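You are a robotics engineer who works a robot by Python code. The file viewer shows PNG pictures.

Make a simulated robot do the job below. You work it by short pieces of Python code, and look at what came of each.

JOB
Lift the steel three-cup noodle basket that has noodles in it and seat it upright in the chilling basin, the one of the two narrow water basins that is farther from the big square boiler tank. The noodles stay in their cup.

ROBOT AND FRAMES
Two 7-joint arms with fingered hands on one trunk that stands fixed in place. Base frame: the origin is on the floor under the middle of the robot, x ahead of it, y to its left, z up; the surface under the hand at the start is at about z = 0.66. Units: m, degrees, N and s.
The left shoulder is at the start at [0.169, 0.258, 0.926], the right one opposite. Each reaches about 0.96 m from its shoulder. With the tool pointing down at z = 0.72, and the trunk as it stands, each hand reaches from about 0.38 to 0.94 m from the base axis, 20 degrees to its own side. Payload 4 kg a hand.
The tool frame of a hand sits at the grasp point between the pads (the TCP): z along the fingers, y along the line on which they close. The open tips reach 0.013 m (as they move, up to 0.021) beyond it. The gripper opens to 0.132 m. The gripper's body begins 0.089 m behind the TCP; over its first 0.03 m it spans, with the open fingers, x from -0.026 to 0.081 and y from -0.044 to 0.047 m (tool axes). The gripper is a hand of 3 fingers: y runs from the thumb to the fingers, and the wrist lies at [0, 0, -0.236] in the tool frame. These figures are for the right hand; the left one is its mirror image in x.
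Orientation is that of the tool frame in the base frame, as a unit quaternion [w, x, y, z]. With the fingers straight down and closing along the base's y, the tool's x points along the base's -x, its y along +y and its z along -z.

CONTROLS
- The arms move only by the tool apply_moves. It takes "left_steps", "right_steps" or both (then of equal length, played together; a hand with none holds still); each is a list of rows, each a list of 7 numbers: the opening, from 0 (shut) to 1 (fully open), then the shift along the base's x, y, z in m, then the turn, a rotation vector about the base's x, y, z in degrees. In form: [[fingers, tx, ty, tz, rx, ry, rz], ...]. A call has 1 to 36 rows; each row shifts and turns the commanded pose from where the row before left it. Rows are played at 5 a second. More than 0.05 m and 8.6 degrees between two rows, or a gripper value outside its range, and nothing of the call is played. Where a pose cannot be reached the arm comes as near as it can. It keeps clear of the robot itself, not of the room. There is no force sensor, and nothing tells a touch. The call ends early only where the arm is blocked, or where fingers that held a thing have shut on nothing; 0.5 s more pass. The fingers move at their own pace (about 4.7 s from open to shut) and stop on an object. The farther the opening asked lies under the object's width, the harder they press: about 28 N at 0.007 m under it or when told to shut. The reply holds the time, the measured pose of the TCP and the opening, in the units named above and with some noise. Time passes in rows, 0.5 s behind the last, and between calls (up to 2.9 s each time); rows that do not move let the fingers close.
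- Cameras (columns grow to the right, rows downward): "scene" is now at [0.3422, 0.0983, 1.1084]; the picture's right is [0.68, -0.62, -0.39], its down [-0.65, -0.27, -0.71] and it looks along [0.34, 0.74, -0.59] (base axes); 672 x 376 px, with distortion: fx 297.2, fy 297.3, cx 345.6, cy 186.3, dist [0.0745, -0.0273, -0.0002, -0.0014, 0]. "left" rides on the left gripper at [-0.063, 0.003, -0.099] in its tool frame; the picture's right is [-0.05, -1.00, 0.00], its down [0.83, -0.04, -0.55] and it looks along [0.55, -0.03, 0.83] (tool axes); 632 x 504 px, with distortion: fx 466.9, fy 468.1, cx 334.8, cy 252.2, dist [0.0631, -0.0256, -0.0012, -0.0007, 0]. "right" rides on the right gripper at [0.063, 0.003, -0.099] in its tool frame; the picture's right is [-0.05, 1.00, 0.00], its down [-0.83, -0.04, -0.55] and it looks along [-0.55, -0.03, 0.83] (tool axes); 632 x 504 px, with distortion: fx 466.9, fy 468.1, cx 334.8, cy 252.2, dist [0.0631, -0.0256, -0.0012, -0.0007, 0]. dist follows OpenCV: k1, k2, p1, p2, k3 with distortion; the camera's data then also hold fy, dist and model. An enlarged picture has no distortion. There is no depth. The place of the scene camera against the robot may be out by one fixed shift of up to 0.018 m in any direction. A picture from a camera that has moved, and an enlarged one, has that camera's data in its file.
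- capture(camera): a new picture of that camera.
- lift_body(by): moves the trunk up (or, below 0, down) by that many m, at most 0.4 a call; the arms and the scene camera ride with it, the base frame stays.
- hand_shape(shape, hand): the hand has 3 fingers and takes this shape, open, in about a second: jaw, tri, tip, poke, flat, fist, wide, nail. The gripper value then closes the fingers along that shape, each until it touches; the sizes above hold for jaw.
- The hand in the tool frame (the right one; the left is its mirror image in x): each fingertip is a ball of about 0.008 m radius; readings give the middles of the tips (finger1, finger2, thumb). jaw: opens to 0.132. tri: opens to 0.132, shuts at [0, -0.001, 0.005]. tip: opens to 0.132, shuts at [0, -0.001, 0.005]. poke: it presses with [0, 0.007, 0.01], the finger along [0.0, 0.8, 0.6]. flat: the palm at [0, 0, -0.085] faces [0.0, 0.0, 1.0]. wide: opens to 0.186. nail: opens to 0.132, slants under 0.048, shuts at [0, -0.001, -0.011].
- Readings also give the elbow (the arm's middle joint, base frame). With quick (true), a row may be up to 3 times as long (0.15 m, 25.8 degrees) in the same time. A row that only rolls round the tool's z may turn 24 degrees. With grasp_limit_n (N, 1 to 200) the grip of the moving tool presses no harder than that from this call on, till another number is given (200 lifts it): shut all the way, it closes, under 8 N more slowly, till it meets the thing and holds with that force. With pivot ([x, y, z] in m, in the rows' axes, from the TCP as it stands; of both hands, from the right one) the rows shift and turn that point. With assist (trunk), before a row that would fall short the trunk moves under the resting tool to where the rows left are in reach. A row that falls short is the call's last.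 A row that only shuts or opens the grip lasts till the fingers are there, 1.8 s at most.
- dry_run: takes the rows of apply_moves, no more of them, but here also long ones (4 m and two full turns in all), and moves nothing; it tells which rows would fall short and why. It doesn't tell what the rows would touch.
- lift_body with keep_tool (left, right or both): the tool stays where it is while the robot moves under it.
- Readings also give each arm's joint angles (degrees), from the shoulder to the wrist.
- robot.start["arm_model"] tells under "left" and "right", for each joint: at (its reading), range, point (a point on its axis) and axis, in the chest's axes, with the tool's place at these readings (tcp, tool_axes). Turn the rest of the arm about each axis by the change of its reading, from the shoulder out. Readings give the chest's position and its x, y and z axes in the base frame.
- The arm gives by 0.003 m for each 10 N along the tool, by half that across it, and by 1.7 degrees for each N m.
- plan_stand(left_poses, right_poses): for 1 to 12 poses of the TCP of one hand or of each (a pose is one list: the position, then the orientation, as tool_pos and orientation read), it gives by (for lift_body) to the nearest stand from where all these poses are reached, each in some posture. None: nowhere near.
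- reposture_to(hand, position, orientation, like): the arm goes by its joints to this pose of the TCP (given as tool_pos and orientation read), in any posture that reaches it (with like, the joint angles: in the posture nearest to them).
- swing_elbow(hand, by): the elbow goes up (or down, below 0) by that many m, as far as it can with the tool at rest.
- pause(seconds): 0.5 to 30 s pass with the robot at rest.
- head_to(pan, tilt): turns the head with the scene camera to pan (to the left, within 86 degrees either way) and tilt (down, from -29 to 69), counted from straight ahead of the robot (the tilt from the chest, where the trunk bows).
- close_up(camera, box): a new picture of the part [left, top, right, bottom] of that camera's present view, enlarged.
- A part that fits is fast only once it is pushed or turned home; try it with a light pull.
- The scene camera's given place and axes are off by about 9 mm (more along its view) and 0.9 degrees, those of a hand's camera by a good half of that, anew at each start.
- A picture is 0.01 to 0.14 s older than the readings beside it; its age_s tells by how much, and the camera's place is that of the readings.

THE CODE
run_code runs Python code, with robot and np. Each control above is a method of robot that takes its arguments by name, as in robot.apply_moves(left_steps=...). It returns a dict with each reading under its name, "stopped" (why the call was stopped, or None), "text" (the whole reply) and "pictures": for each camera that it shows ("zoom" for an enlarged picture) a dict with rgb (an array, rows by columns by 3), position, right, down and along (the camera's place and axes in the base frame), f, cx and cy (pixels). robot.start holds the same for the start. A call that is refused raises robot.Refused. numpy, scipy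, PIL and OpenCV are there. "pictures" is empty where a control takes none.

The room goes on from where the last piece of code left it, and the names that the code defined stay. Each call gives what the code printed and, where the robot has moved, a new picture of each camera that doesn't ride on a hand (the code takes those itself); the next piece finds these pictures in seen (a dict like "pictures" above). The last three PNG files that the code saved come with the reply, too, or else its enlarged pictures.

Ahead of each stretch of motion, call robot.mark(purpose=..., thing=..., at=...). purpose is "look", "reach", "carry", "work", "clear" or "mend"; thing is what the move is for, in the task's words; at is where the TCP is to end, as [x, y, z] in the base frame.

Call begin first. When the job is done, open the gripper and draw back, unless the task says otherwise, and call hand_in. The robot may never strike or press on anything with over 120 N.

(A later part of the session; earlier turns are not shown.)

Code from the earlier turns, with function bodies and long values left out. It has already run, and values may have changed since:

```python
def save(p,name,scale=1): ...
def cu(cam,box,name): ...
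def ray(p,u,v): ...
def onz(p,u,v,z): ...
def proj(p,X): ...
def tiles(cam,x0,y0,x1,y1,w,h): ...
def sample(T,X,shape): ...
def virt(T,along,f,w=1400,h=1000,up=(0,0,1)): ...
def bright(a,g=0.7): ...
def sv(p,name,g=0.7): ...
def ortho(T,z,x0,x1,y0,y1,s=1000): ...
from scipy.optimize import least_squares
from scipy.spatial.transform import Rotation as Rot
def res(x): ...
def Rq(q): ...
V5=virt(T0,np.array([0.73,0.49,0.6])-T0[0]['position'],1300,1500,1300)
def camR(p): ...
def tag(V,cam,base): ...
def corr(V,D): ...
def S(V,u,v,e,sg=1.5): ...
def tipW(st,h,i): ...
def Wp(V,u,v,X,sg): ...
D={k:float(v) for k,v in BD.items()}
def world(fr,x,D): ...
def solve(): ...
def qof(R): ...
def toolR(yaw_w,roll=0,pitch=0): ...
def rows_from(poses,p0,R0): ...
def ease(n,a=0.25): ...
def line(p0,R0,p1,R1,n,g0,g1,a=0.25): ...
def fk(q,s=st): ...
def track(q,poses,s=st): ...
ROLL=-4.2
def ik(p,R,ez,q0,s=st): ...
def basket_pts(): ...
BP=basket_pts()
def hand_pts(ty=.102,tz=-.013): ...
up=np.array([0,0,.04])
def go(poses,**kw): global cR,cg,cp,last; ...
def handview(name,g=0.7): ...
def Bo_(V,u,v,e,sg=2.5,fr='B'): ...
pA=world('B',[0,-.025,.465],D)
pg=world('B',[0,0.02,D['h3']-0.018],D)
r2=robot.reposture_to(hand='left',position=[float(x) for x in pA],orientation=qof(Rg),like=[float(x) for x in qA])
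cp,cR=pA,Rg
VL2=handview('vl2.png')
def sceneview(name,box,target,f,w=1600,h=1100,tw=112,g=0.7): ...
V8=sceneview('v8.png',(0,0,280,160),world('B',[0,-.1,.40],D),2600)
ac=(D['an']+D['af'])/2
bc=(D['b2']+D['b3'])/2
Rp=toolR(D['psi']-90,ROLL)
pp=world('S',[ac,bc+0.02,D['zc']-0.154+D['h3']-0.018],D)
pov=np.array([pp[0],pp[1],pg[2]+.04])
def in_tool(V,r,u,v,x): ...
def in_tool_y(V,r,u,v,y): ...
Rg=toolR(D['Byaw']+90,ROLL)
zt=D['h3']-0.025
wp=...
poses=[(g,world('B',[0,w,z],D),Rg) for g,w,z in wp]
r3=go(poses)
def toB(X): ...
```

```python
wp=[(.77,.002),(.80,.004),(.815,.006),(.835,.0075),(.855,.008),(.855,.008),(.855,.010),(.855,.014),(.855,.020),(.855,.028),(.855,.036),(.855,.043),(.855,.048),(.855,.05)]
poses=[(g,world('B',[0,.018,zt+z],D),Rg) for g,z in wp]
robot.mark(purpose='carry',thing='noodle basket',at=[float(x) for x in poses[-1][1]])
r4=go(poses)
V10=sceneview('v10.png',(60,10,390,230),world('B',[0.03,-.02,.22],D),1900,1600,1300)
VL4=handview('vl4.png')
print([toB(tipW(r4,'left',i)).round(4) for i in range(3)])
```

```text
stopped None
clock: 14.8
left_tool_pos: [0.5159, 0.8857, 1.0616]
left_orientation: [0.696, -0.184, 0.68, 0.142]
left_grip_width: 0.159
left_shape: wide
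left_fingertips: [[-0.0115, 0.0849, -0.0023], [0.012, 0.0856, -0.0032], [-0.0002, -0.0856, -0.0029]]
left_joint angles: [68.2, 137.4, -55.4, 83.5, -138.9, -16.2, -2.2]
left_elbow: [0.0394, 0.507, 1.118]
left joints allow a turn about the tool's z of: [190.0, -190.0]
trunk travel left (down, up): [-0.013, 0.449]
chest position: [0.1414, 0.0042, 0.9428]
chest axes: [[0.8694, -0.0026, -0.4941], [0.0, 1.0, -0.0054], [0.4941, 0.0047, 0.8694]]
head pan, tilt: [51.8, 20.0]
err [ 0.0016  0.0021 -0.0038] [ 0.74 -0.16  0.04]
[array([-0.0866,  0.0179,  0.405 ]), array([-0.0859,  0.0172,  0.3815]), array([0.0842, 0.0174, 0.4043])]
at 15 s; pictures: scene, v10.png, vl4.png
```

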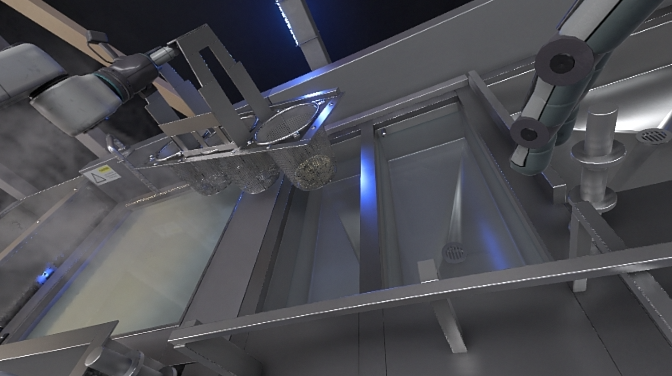

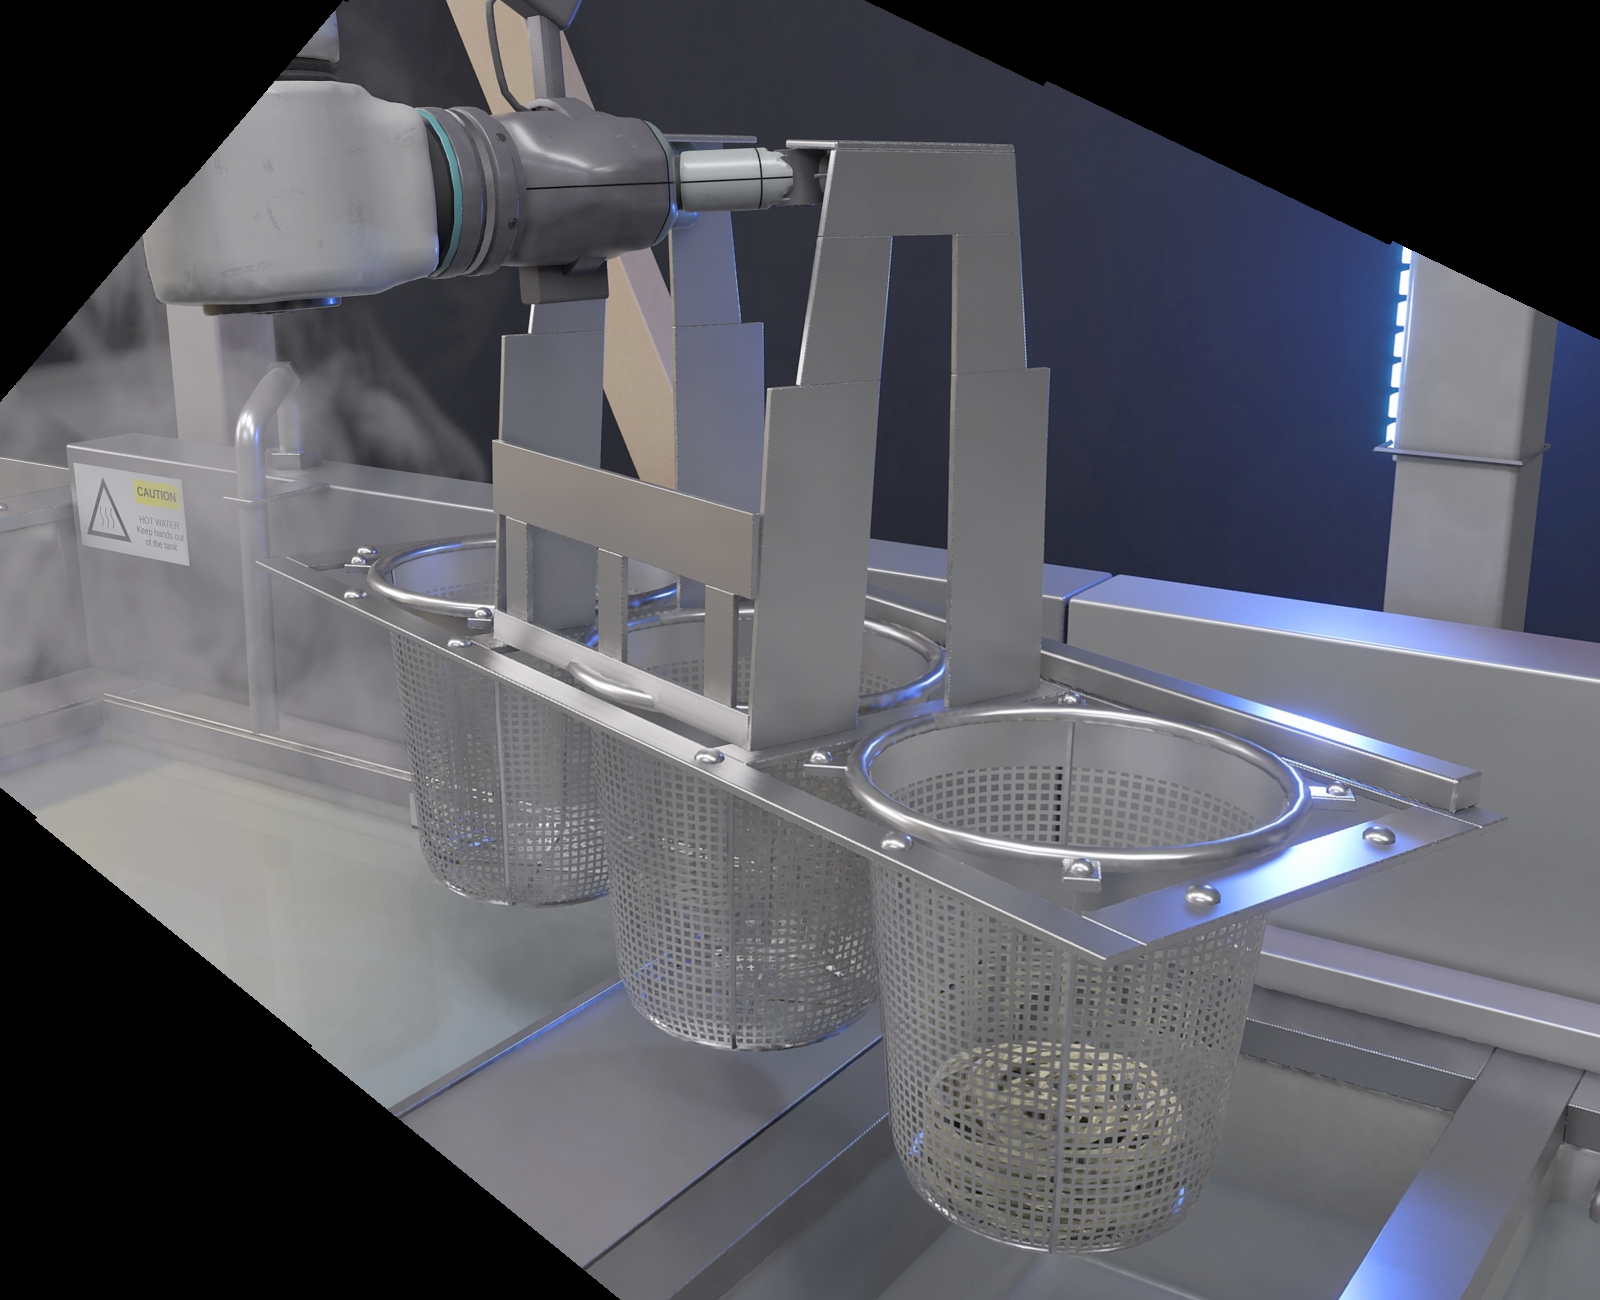

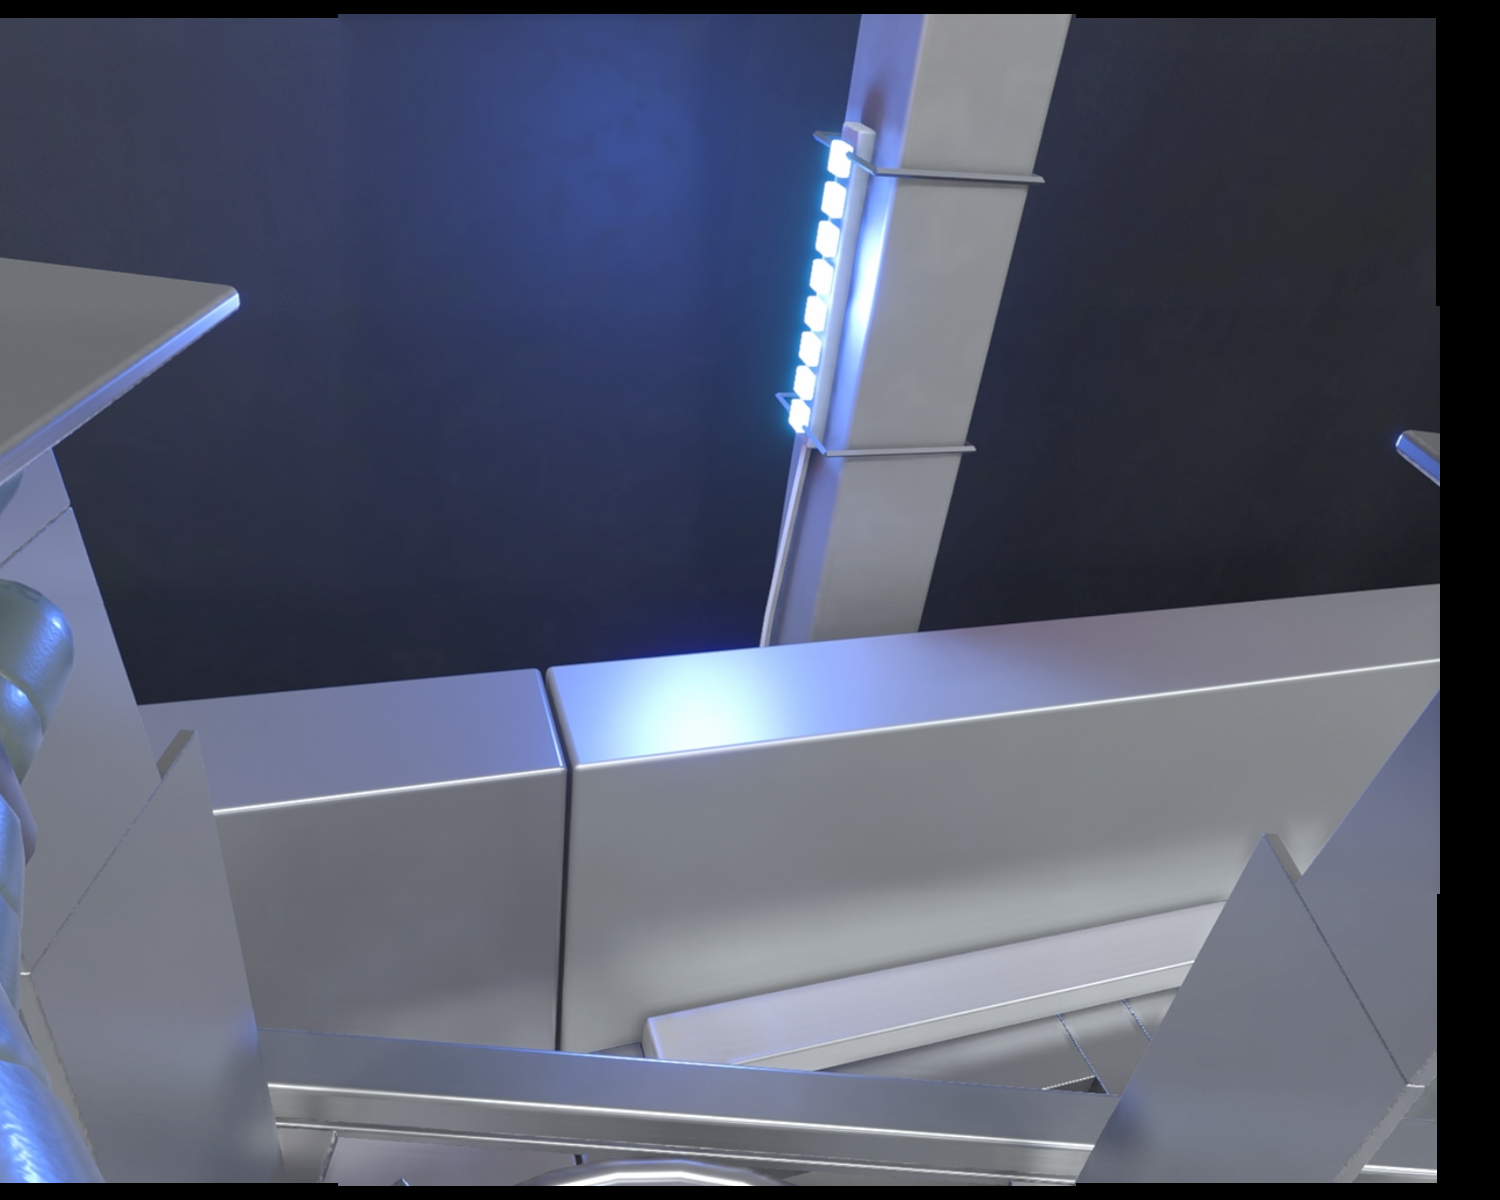

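```python
def fitpose(ob,x0):
    def f(x):
        R=Rot.from_euler('ZYX',x[3:],degrees=True)
        return np.concatenate([proj(corr(V,D),x[:3]+R.apply(np.array(eval(e,{},D),float)))[0,:2]-[u,v] for V,u,v,e in ob])
    s=least_squares(f,x0,x_scale='jac');print('pose',s.x.round(4),'max res',np.abs(s.fun).max().round(1));return s.x
ob=[(V10,1105,957,'L,-W,hf'),(V10,1506,818,'L,W,hf'),(V10,257,563,'-L,-W,hf'),(V10,771,390,'p+t,-w1,h1'),(V10,1049,368,'p+t,w1,h1'),(V10,505,336,'-p,-w1,h1'),(V10,763,323,'-p,w1,h1'),(V10,787,141,'p-fl,-w4,h3'),(V10,1014,145,'p+t,w4,h3'),
(V10,1081,868,'s+q,-q,hr'),(V10,1336,790,'s+q,q,hr'),(V10,821,758,'s-q,-q,hr'),(V10,482,613,'-s+q,-q,hr'),(V10,359,561,'-s-q,-q,hr'),
(VL4,238,288,'-p+fl,w4,h3'),(VL4,1399,430,'p-fl,w4,h3'),(VL4,1266,835,'p,w1,h1'),(VL4,196,732,'-p,w1,h1')]
xb=fitpose(ob,[.5,.875,.7,-63,0,0])
Rb=Rot.from_euler('ZYX',xb[3:],degrees=True).as_matrix()
# commanded tool pose in the basket frame (takes in the sag)
tB=Rb.T@(cp-xb[:3]);RB=Rb.T@cR
tBm=Rb.T@(np.array(r4['left_tool_pos'])-xb[:3]);RBm=Rb.T@Rq(r4['left_orientation']);print(tB,tBm)
def toS(X):
    c,s=np.cos(np.radians(D['psi'])),np.sin(np.radians(D['psi']));X=np.asarray(X);return np.stack([c*X[...,0]+s*X[...,1],s*X[...,0]-c*X[...,1],X[...,2]],-1)
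ac=(D['an']+D['af'])/2;bc=(D['b2']+D['b3'])/2
s0=toS(xb[:3]);print(s0,ac,bc)
yaw1=D['psi']-180
carry=[];N=28
for s in ease(N,0.3):
    sa=1-(1-min(1,s/0.75))**2
    c=world('S',[s0[0]+(ac-s0[0])*sa,s0[1]+(bc-s0[1])*s,s0[2]+0.015*np.sin(np.pi*s)+(0.69-s0[2])*s**3],D)
    sr=s+0.25*s*(1-s)
    R=Rot.from_euler('ZYX',[xb[3]+(yaw1-xb[3])*sr,xb[4]*(1-s),xb[5]*(1-s)],degrees=True).as_matrix()
    carry.append((.855,c+R@tB,R@RB))
    Q=toS(c+BP@R.T);cups=toS(c+np.array([[-.189,0,0],[.189,0,0]])@R.T)
    print(round(s,2),'a %.3f..%.3f'%(Q[:,0].min(),Q[:,0].max()),'bmax %.3f'%Q[:,1].max(),'post %.3f'%np.hypot(Q[:,0]-.633,Q[:,1]-.3615).min(),'cup amax %.3f z %.3f'%(cups[:,0].max()+.06,cups[:,2].min()))
print(robot.dry_run(left_steps=rows_from(carry,cp,cR))['text'])
_=track(r4['left_joint angles'],carry[3::4])
```

```text
pose [  0.4886   0.8726   0.6994 -63.4279   0.1103  -1.8515] max res 3.2
[0.00092816 0.01609763 0.36674775] [-2.48380413e-04  1.85549336e-02  3.62999260e-01]
[ 0.96207622 -0.27298869  0.69938992] 0.8599077988062656 0.1734592239042422
0.0 a 0.772..1.160 bmax 0.049 post 0.403 cup amax 1.082 z 0.699
0.01 a 0.766..1.161 bmax 0.054 post 0.399 cup amax 1.082 z 0.700
0.03 a 0.756..1.163 bmax 0.060 post 0.394 cup amax 1.082 z 0.700
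0.05 a 0.743..1.165 bmax 0.069 post 0.385 cup amax 1.082 z 0.701
0.08 a 0.726..1.168 bmax 0.080 post 0.373 cup amax 1.082 z 0.703
0.11 a 0.706..1.171 bmax 0.093 post 0.356 cup amax 1.083 z 0.704
0.15 a 0.685..1.174 bmax 0.108 post 0.335 cup amax 1.084 z 0.706
0.19 a 0.662..1.177 bmax 0.123 post 0.309 cup amax 1.085 z 0.708
0.25 a 0.638..1.180 bmax 0.138 post 0.278 cup amax 1.086 z 0.709
0.3 a 0.618..1.182 bmax 0.152 post 0.249 cup amax 1.087 z 0.711
0.35 a 0.600..1.183 bmax 0.165 post 0.223 cup amax 1.088 z 0.712
0.4 a 0.584..1.184 bmax 0.177 post 0.201 cup amax 1.090 z 0.713
0.45 a 0.572..1.184 bmax 0.188 post 0.183 cup amax 1.091 z 0.713
0.5 a 0.561..1.184 bmax 0.198 post 0.168 cup amax 1.093 z 0.713
0.55 a 0.553..1.183 bmax 0.207 post 0.155 cup amax 1.094 z 0.712
0.6 a 0.547..1.182 bmax 0.216 post 0.146 cup amax 1.096 z 0.711
0.65 a 0.543..1.181 bmax 0.224 post 0.139 cup amax 1.098 z 0.710
0.7 a 0.542..1.180 bmax 0.232 post 0.133 cup amax 1.101 z 0.708
0.75 a 0.542..1.178 bmax 0.239 post 0.128 cup amax 1.103 z 0.706
0.81 a 0.544..1.176 bmax 0.247 post 0.122 cup amax 1.105 z 0.703
0.85 a 0.546..1.174 bmax 0.254 post 0.115 cup amax 1.107 z 0.700
0.89 a 0.549..1.171 bmax 0.260 post 0.108 cup amax 1.108 z 0.698
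0.92 a 0.551..1.169 bmax 0.265 post 0.101 cup amax 1.108 z 0.695
0.95 a 0.553..1.166 bmax 0.269 post 0.096 cup amax 1.109 z 0.694
0.97 a 0.555..1.164 bmax 0.272 post 0.091 cup amax 1.109 z 0.692
0.99 a 0.557..1.163 bmax 0.275 post 0.088 cup amax 1.109 z 0.691
1.0 a 0.558..1.162 bmax 0.276 post 0.086 cup amax 1.109 z 0.690
1.0 a 0.558..1.162 bmax 0.276 post 0.085 cup amax 1.109 z 0.690
every row is in reach
left fingertips at the last pose, as now bent (base frame): [[0.802, 0.534, 1.062], [0.802, 0.534, 1.038], [0.68, 0.414, 1.063]]
[  67.  138.  -55.   85. -139.  -20.   -1.] el [0.04 0.5  1.12] wr [0.3  0.77 1.07] 0.0
[  68.  140.  -53.   90. -140.  -28.    1.] el [0.03 0.5  1.13] wr [0.31 0.74 1.07] 0.0
[  67.  138.  -48.   93. -142.  -37.    2.] el [0.04 0.5  1.13] wr [0.35 0.71 1.08] 0.0
[  62.  132.  -39.   93. -144.  -44.    3.] el [0.07 0.52 1.12] wr [0.41 0.69 1.07] 0.0
[  50.  124.  -23.   88. -148.  -48.    5.] el [0.13 0.55 1.1 ] wr [0.49 0.67 1.06] 0.0
[  33.  118.   -6.   82. -152.  -52.    6.] el [0.19 0.56 1.09] wr [0.55 0.65 1.05] 0.0
[  26.  118.    1.   80. -152.  -53.    6.] el [0.21 0.56 1.08] wr [0.58 0.64 1.05] 0.0
at 15 s; pictures: scene
```

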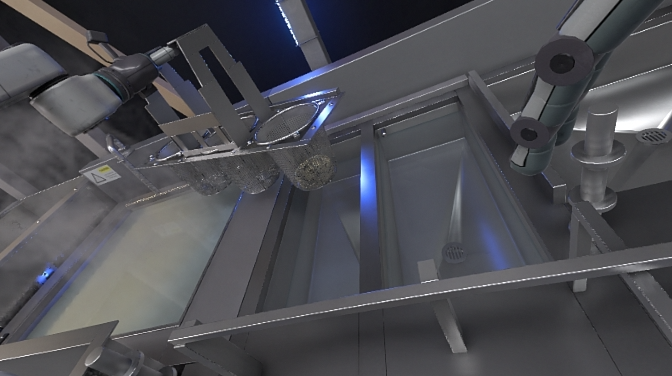

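```python
robot.mark(purpose='carry',thing='noodle basket',at=[float(x) for x in carry[-1][1]-[0,0,.18]])
r5=go(carry)
V11=sceneview('v11.png',(200,0,620,350),world('S',[ac,bc,.80],D),1250,1500,1400)
VL5=handview('vl5.png')
Rb5=Rq(r5['left_orientation'])@RBm.T;c5=np.array(r5['left_tool_pos'])-Rb5@tBm
print(toS(c5),Rot.from_matrix(Rb5).as_euler('ZYX',degrees=True))
for e in ['L,-W,hf','L,W,hf','p+t,-w1,h1','p+t,w1,h1','s+q,-q,hr','s+q,q,hr']: print(e,proj(corr(V11,D),c5+Rb5@np.array(eval(e,{},D)))[0,:2].round())
```

```text
stopped None
clock: 21.2
left_tool_pos: [0.7433, 0.4727, 1.0526]
left_orientation: [0.657, 0.245, 0.648, -0.297]
left_grip_width: 0.1552
left_shape: wide
left_fingertips: [[-0.0125, 0.084, -0.0023], [0.0117, 0.0864, -0.0016], [0.0001, -0.0835, -0.0009]]
left_joint angles: [27.4, 123.0, -5.3, 80.6, -142.5, -55.9, 0.1]
left_elbow: [0.2055, 0.5449, 1.1073]
left joints allow a turn about the tool's z of: [180.0, -180.0]
trunk travel left (down, up): [-0.013, 0.449]
chest position: [0.1437, 0.0026, 0.9416]
chest axes: [[0.868, -0.0019, -0.4966], [0.0, 1.0, -0.0038], [0.4966, 0.0033, 0.8679]]
head pan, tilt: [51.8, 20.0]
err [ 0.0011  0.0005 -0.0041] [ 0.18 -0.8   0.01]
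[0.86059271 0.17119572 0.68961368] [-1.35133422e+02  1.08392081e-01 -3.91363972e-02]
L,-W,hf [ 329. 1062.]
L,W,hf [1088. 1059.]
p+t,-w1,h1 [521. 363.]
p+t,w1,h1 [912. 362.]
s+q,-q,hr [494. 938.]
s+q,q,hr [931. 937.]
at 21 s; pictures: scene, v11.png, vl5.png
```

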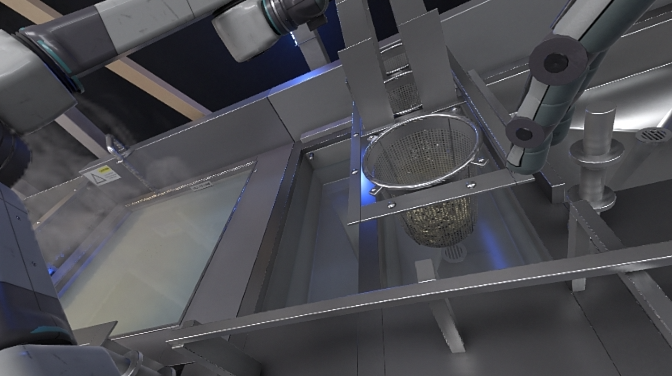

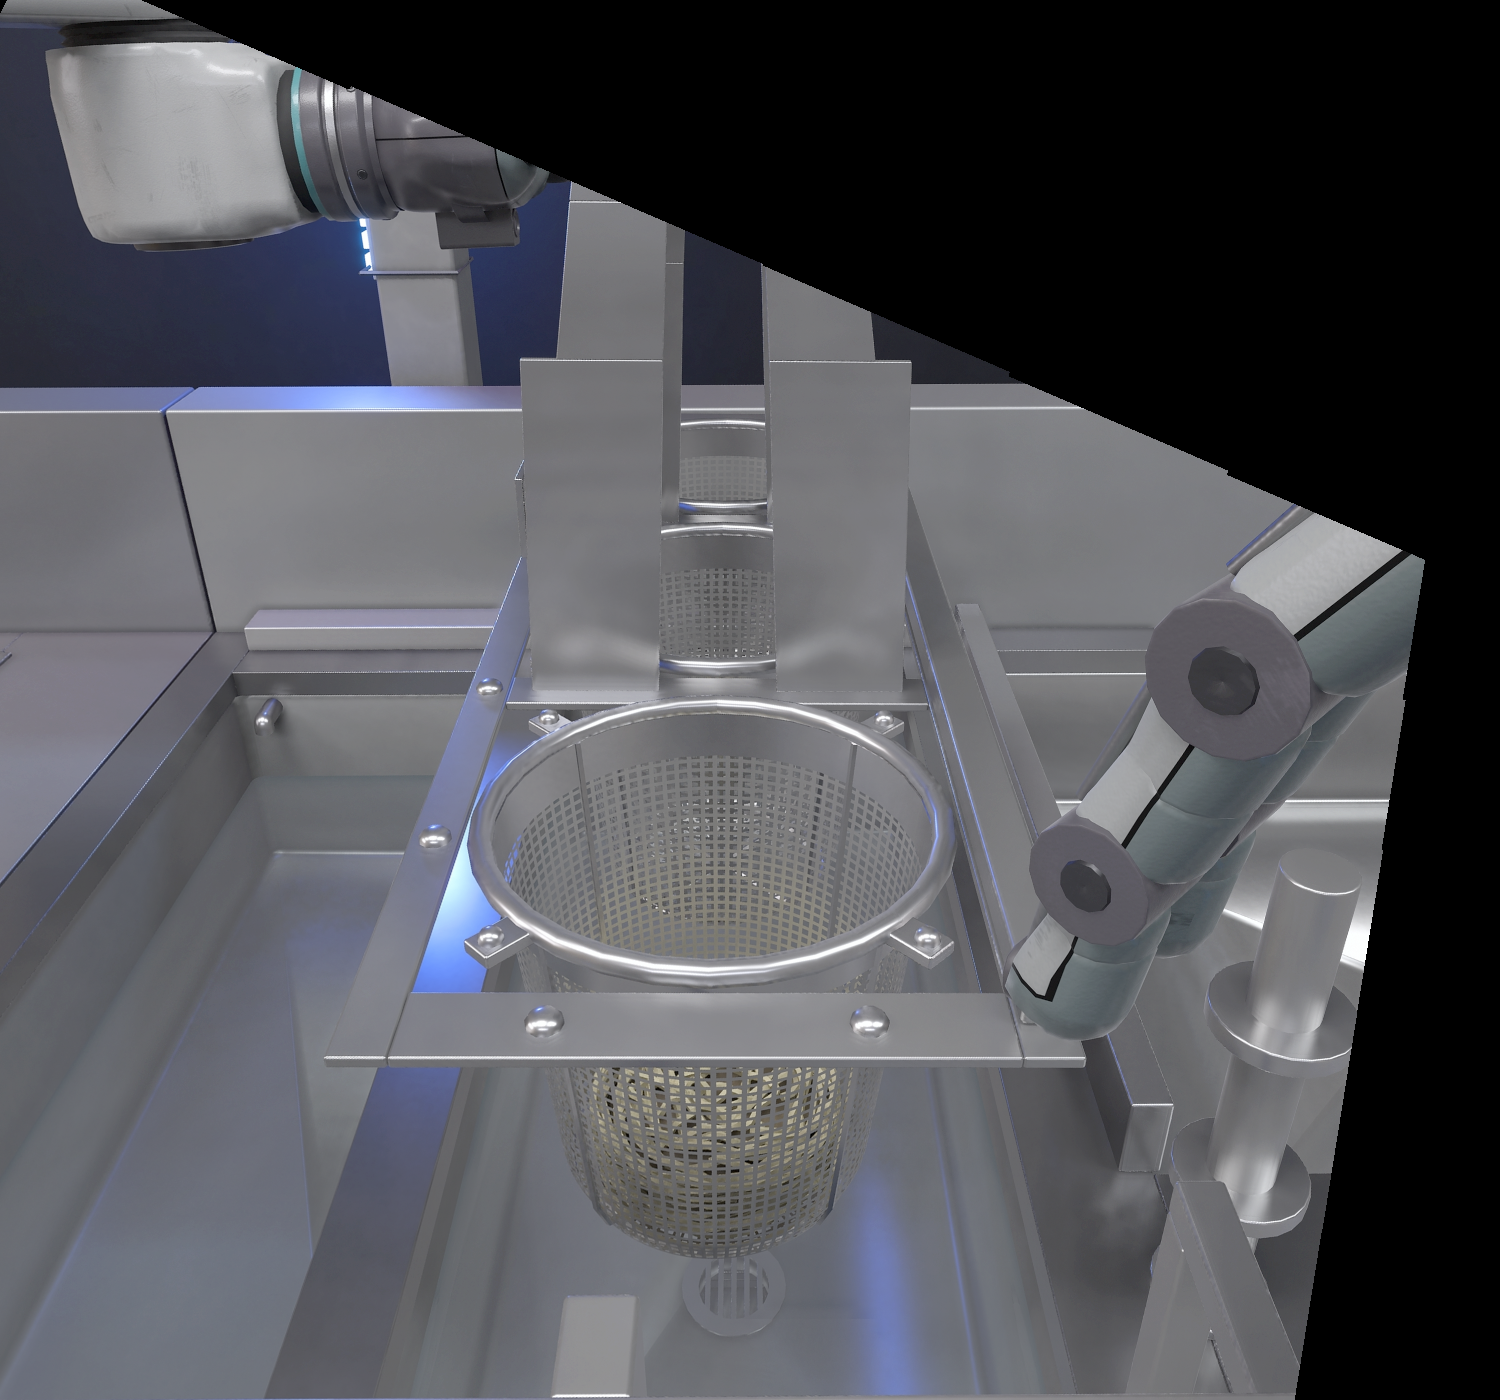

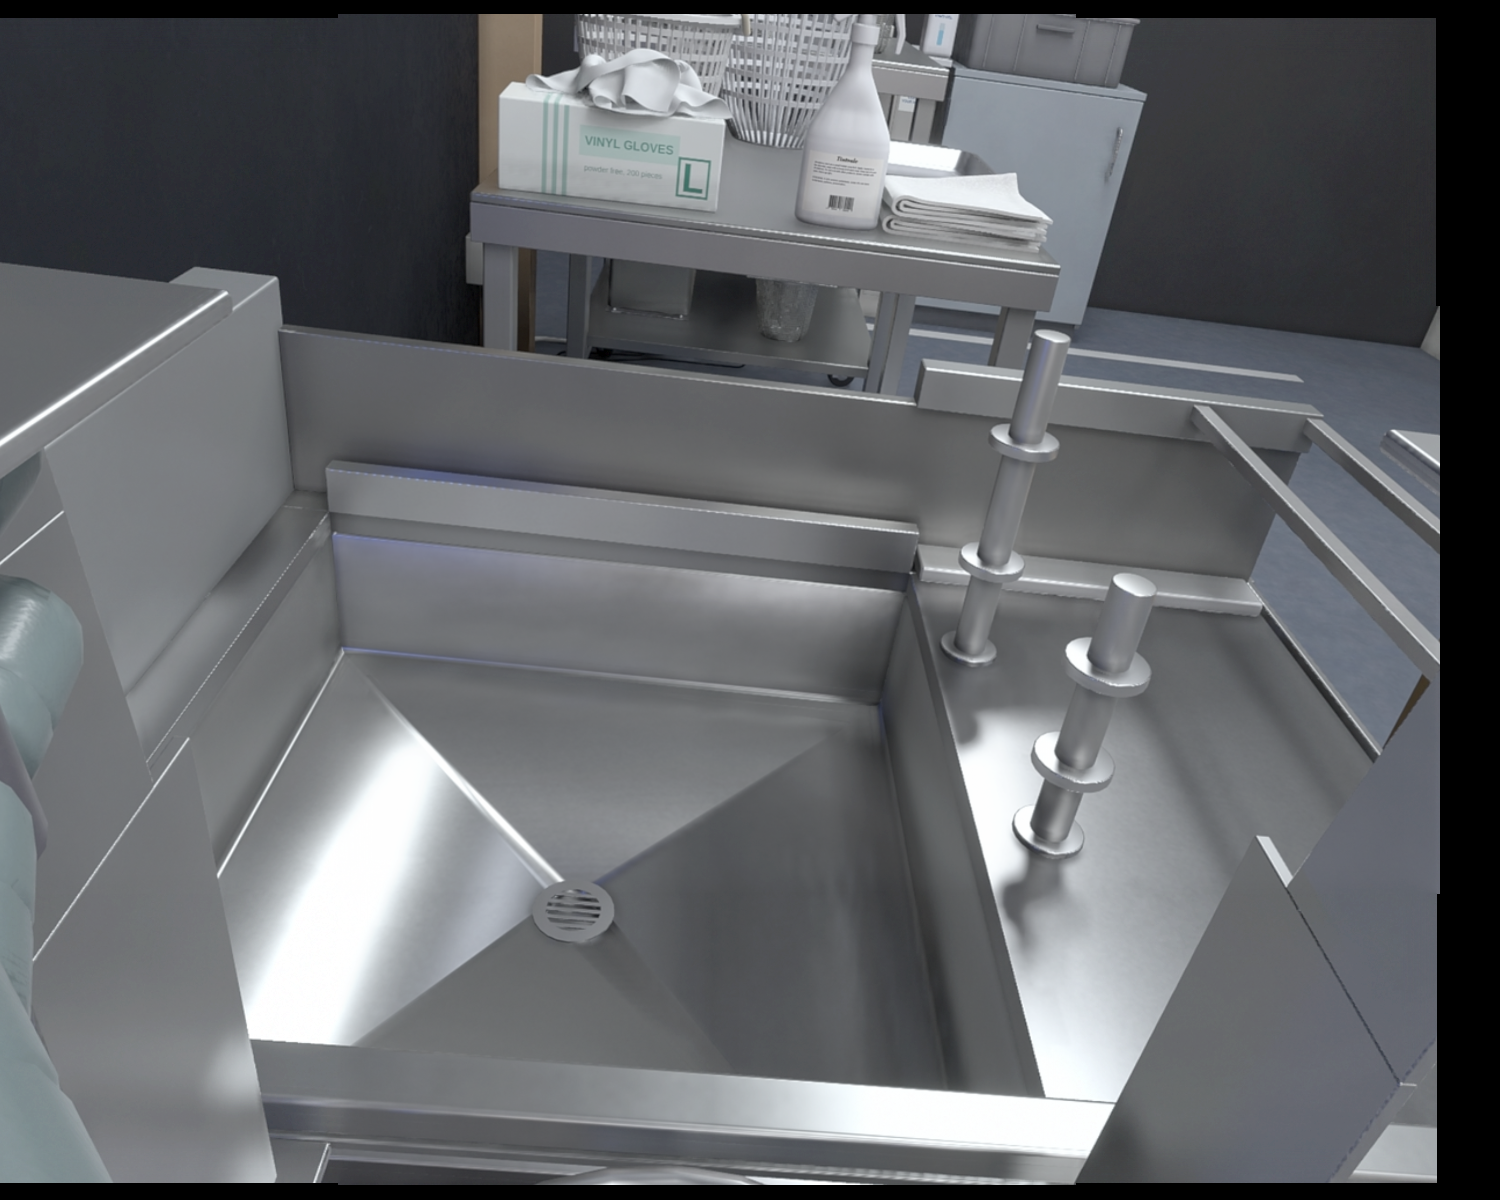

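```python
print('back bar foot',toS(onz(corr(V5,D),570,285,D['zc'])))
db=world('S',[-0.0005,0.002,0],D)
v=np.array([3,7,10,12,13,13,13,13,13,13,13,12,11,9,8,6,5,4,3,2,1.5],float);ss=np.cumsum(v)/v.sum()
poses=[(.855,cp+db*min(1,3*s)+np.array([0,0,-0.185*s]),cR) for s in ss]
dr=robot.dry_run(left_steps=rows_from(poses,cp,cR));print(dr['text'])
assert 'every row is in reach' in dr['text'] and toS(onz(corr(V5,D),570,285,D['zc']))[0]>1.168
robot.mark(purpose='carry',thing='noodle basket',at=[float(x) for x in poses[-1][1]])
r6=go(poses)
V12=sceneview('v12.png',(200,0,620,350),world('S',[ac,bc,.70],D),1400,1500,1400)
VL6=handview('vl6.png')
Rb6=Rq(r6['left_orientation'])@RBm.T;c6=np.array(r6['left_tool_pos'])-Rb6@tBm
print(toS(c6),Rot.from_matrix(Rb6).as_euler('ZYX',degrees=True))
for e in ['L,-W,hf','L,W,hf','p+t,-w1,h1','p+t,w1,h1','s+q,-q,hr','s+q,q,hr']: print(e,proj(corr(V12,D),c6+Rb6@np.array(eval(e,{},D)))[0,:2].round())
```

```text
back bar foot [1.17298706 0.04877983 0.66249987]
every row is in reach
left fingertips at the last pose, as now bent (base frame): [[0.802, 0.531, 0.878], [0.803, 0.531, 0.854], [0.684, 0.412, 0.878]]
stopped None
clock: 25.8
left_tool_pos: [0.7446, 0.4698, 0.8699]
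left_orientation: [0.657, 0.243, 0.649, -0.297]
left_grip_width: 0.1557
left_shape: wide
left_fingertips: [[-0.0117, 0.0854, -0.0022], [0.0117, 0.0864, -0.0016], [0.0001, -0.0835, -0.0009]]
left_joint angles: [10.9, 110.6, -2.2, 82.9, -141.0, -55.6, -20.0]
left_elbow: [0.2385, 0.5768, 1.0287]
left joints allow a turn about the tool's z of: [160.0, -200.0]
trunk travel left (down, up): [-0.013, 0.449]
chest position: [0.1414, 0.0026, 0.9434]
chest axes: [[0.8693, -0.0017, -0.4942], [-0.0001, 1.0, -0.0035], [0.4942, 0.0031, 0.8693]]
head pan, tilt: [51.8, 20.0]
err [ 0.0014 -0.0006 -0.0018] [ 0.07 -0.66  0.19]
[0.85824336 0.17404952 0.50692033] [-1.34956832e+02 -7.54050948e-02 -5.79532991e-02]
L,-W,hf [ 417. 1321.]
L,W,hf [1044. 1316.]
p+t,-w1,h1 [547. 626.]
p+t,w1,h1 [911. 624.]
s+q,-q,hr [ 544. 1191.]
s+q,q,hr [ 918. 1188.]
at 26 s; pictures: scene, v12.png, vl6.png
```

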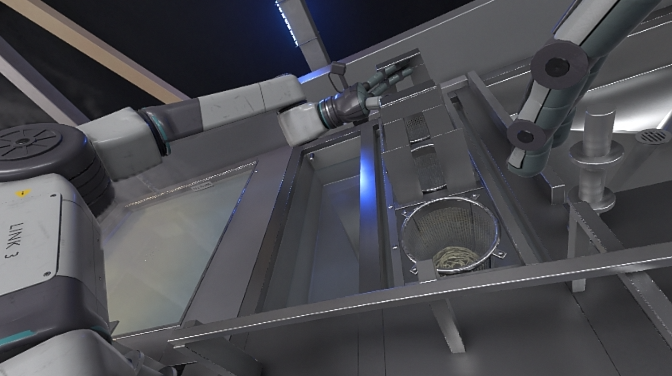

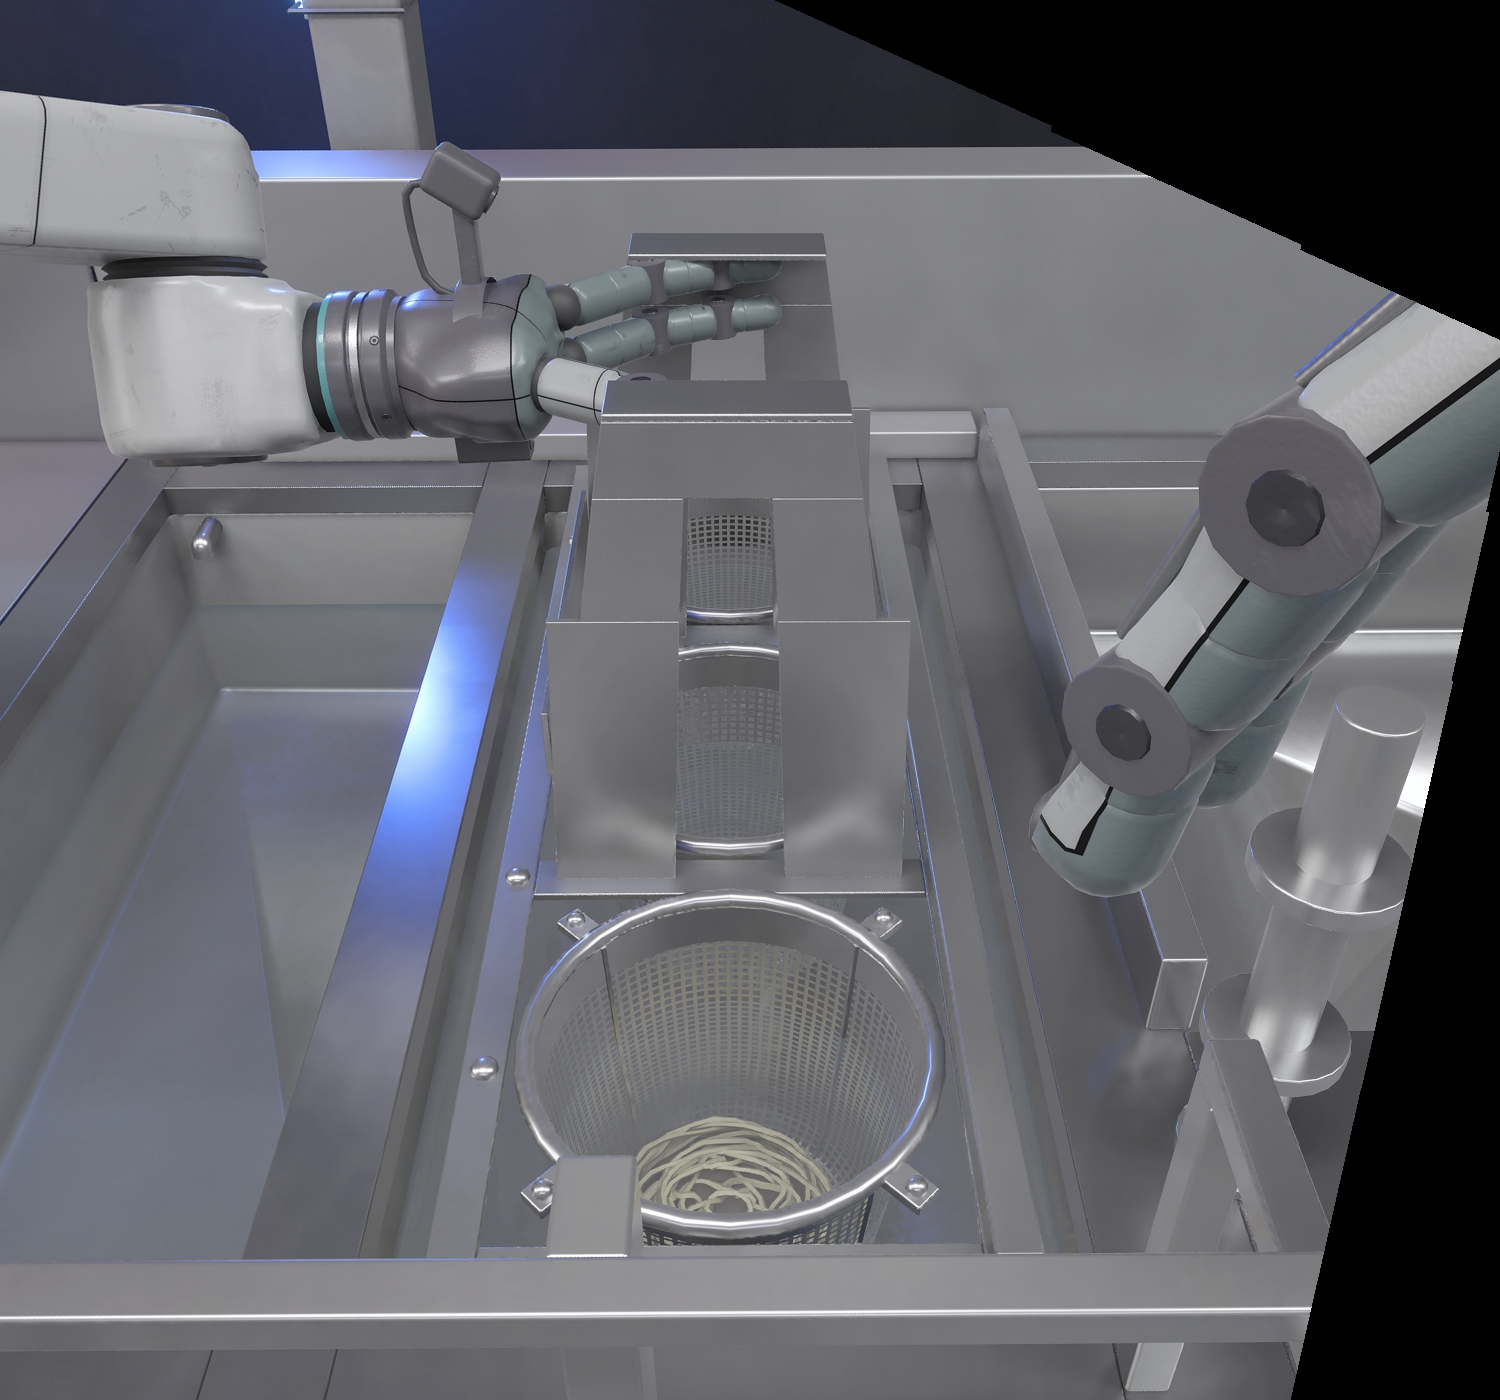

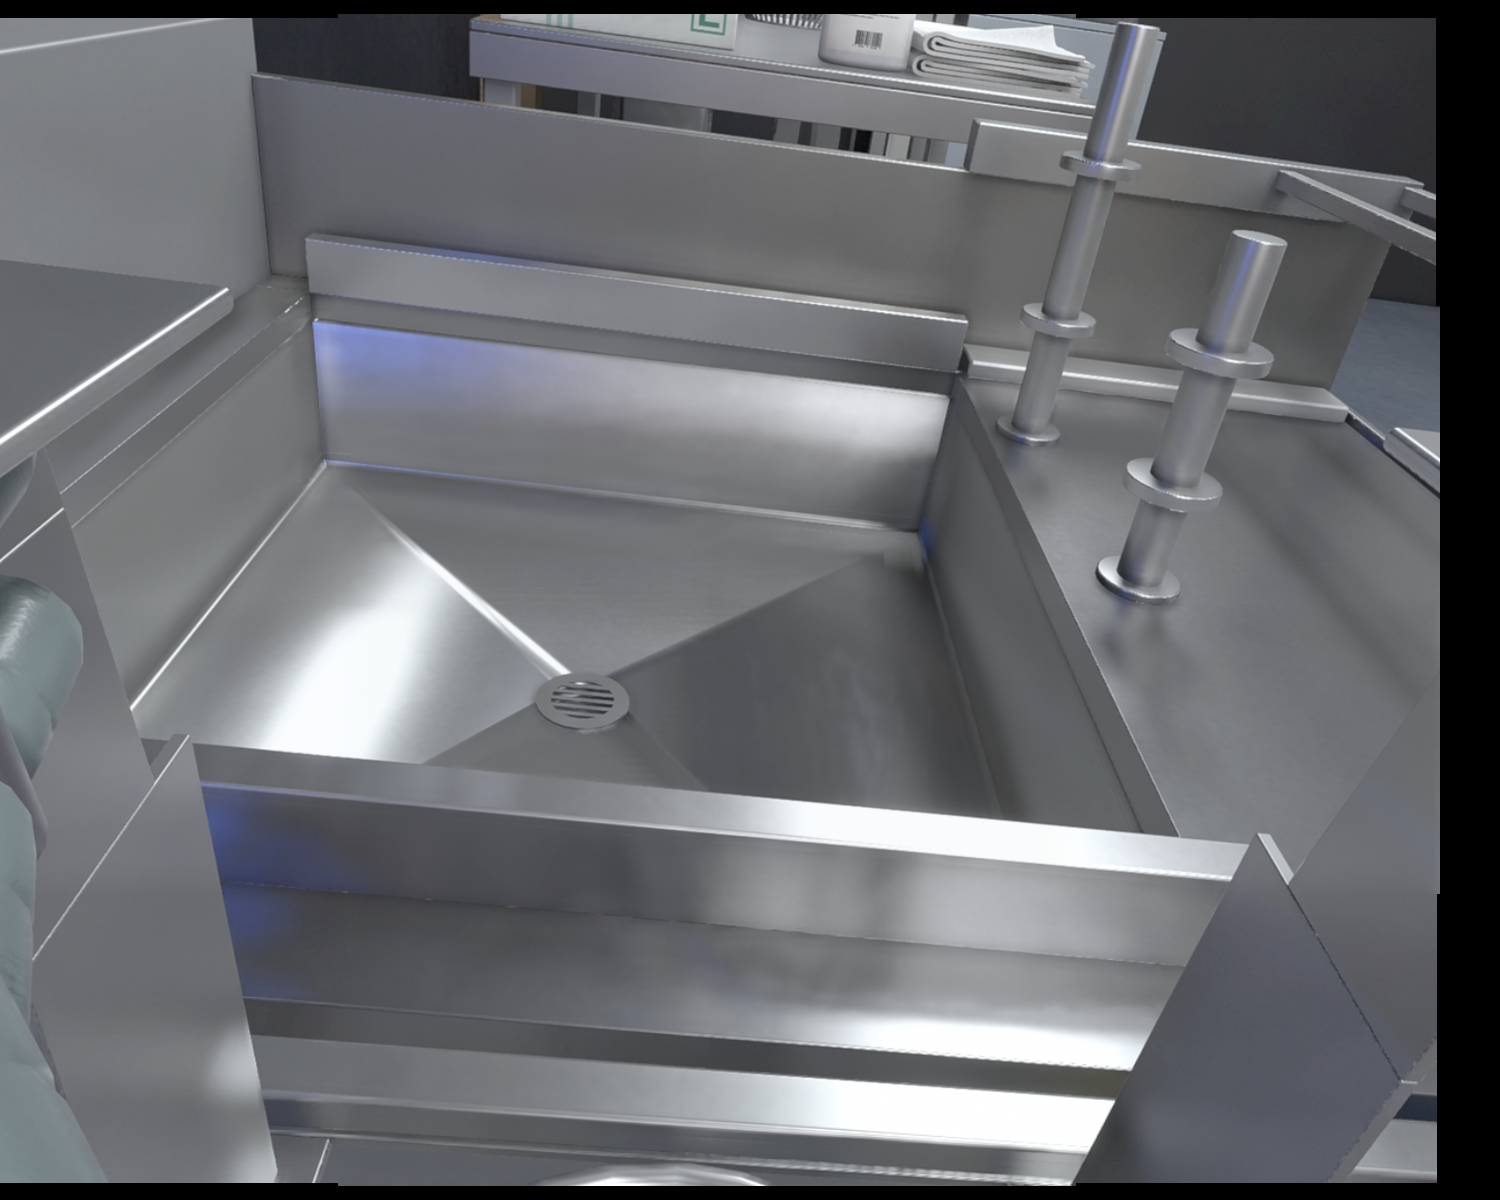

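```python
wp=[(.855,0,-.003),(.82,0,-.006),(.78,0,-.008),(.74,-.003,-.009),(.71,-.012,-.009),(.70,-.028,-.009),(.70,-.048,-.009),(.70,-.07,-.008),(.72,-.092,-.003),(.76,-.112,.008),(.81,-.13,.025),(.86,-.145,.045),(.91,-.157,.066),(.95,-.165,.084),(1,-.169,.096),(1,-.17,.10)]
poses=[(g,cp+world('S',[0,b,z],D),cR) for g,b,z in wp]
dr=robot.dry_run(left_steps=rows_from(poses,cp,cR));print(dr['text'])
_=track(r6['left_joint angles'],poses[3::3])
assert 'every row is in reach' in dr['text']
robot.mark(purpose='clear',thing='noodle basket',at=[float(x) for x in poses[-1][1]])
r7=go(poses)
V13=sceneview('v13.png',(200,0,620,350),world('S',[ac,bc,.70],D),1400,1500,1400)
VL7=handview('vl7.png')
```

```text
every row is in reach
left fingertips at the last pose, as now bent (base frame): [[0.683, 0.652, 0.978], [0.683, 0.651, 0.954], [0.564, 0.532, 0.978]]
[   6.  110.    1.   81. -141.  -57.  -20.] el [0.24 0.58 1.02] wr [0.57 0.64 0.86] 0.0
[  18.  109.  -12.   81. -143.  -61.  -19.] el [0.22 0.58 1.03] wr [0.54 0.67 0.86] 0.0
[  29.  113.  -28.   79. -140.  -70.  -18.] el [0.2  0.58 1.05] wr [0.5  0.72 0.87] 0.0
[  35.  120.  -35.   77. -137.  -76.  -13.] el [0.18 0.56 1.08] wr [0.47 0.75 0.93] 0.0
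[  37.  123.  -36.   76. -136.  -78.  -10.] el [0.17 0.55 1.1 ] wr [0.46 0.76 0.96] 0.0
stopped None
clock: 29.4
left_tool_pos: [0.6222, 0.5905, 0.9722]
left_orientation: [0.652, 0.242, 0.653, -0.299]
left_grip_width: 0.1857
left_shape: wide
left_fingertips: [[-0.0123, 0.1016, -0.013], [0.0121, 0.1018, -0.0131], [0.0, -0.1017, -0.0146]]
left_joint angles: [38.1, 124.5, -38.1, 76.9, -134.6, -78.7, -10.8]
left_elbow: [0.1691, 0.5471, 1.1047]
left joints allow a turn about the tool's z of: [170.0, -190.0]
trunk travel left (down, up): [-0.013, 0.449]
chest position: [0.1392, 0.0019, 0.9442]
chest axes: [[0.8703, -0.0013, -0.4925], [0.0, 1.0, -0.0026], [0.4925, 0.0023, 0.8703]]
head pan, tilt: [51.8, 20.0]
err [-0.001  -0.0003  0.0005] [0.12 0.1  0.06]
at 29 s; pictures: scene, v13.png, vl7.png
```

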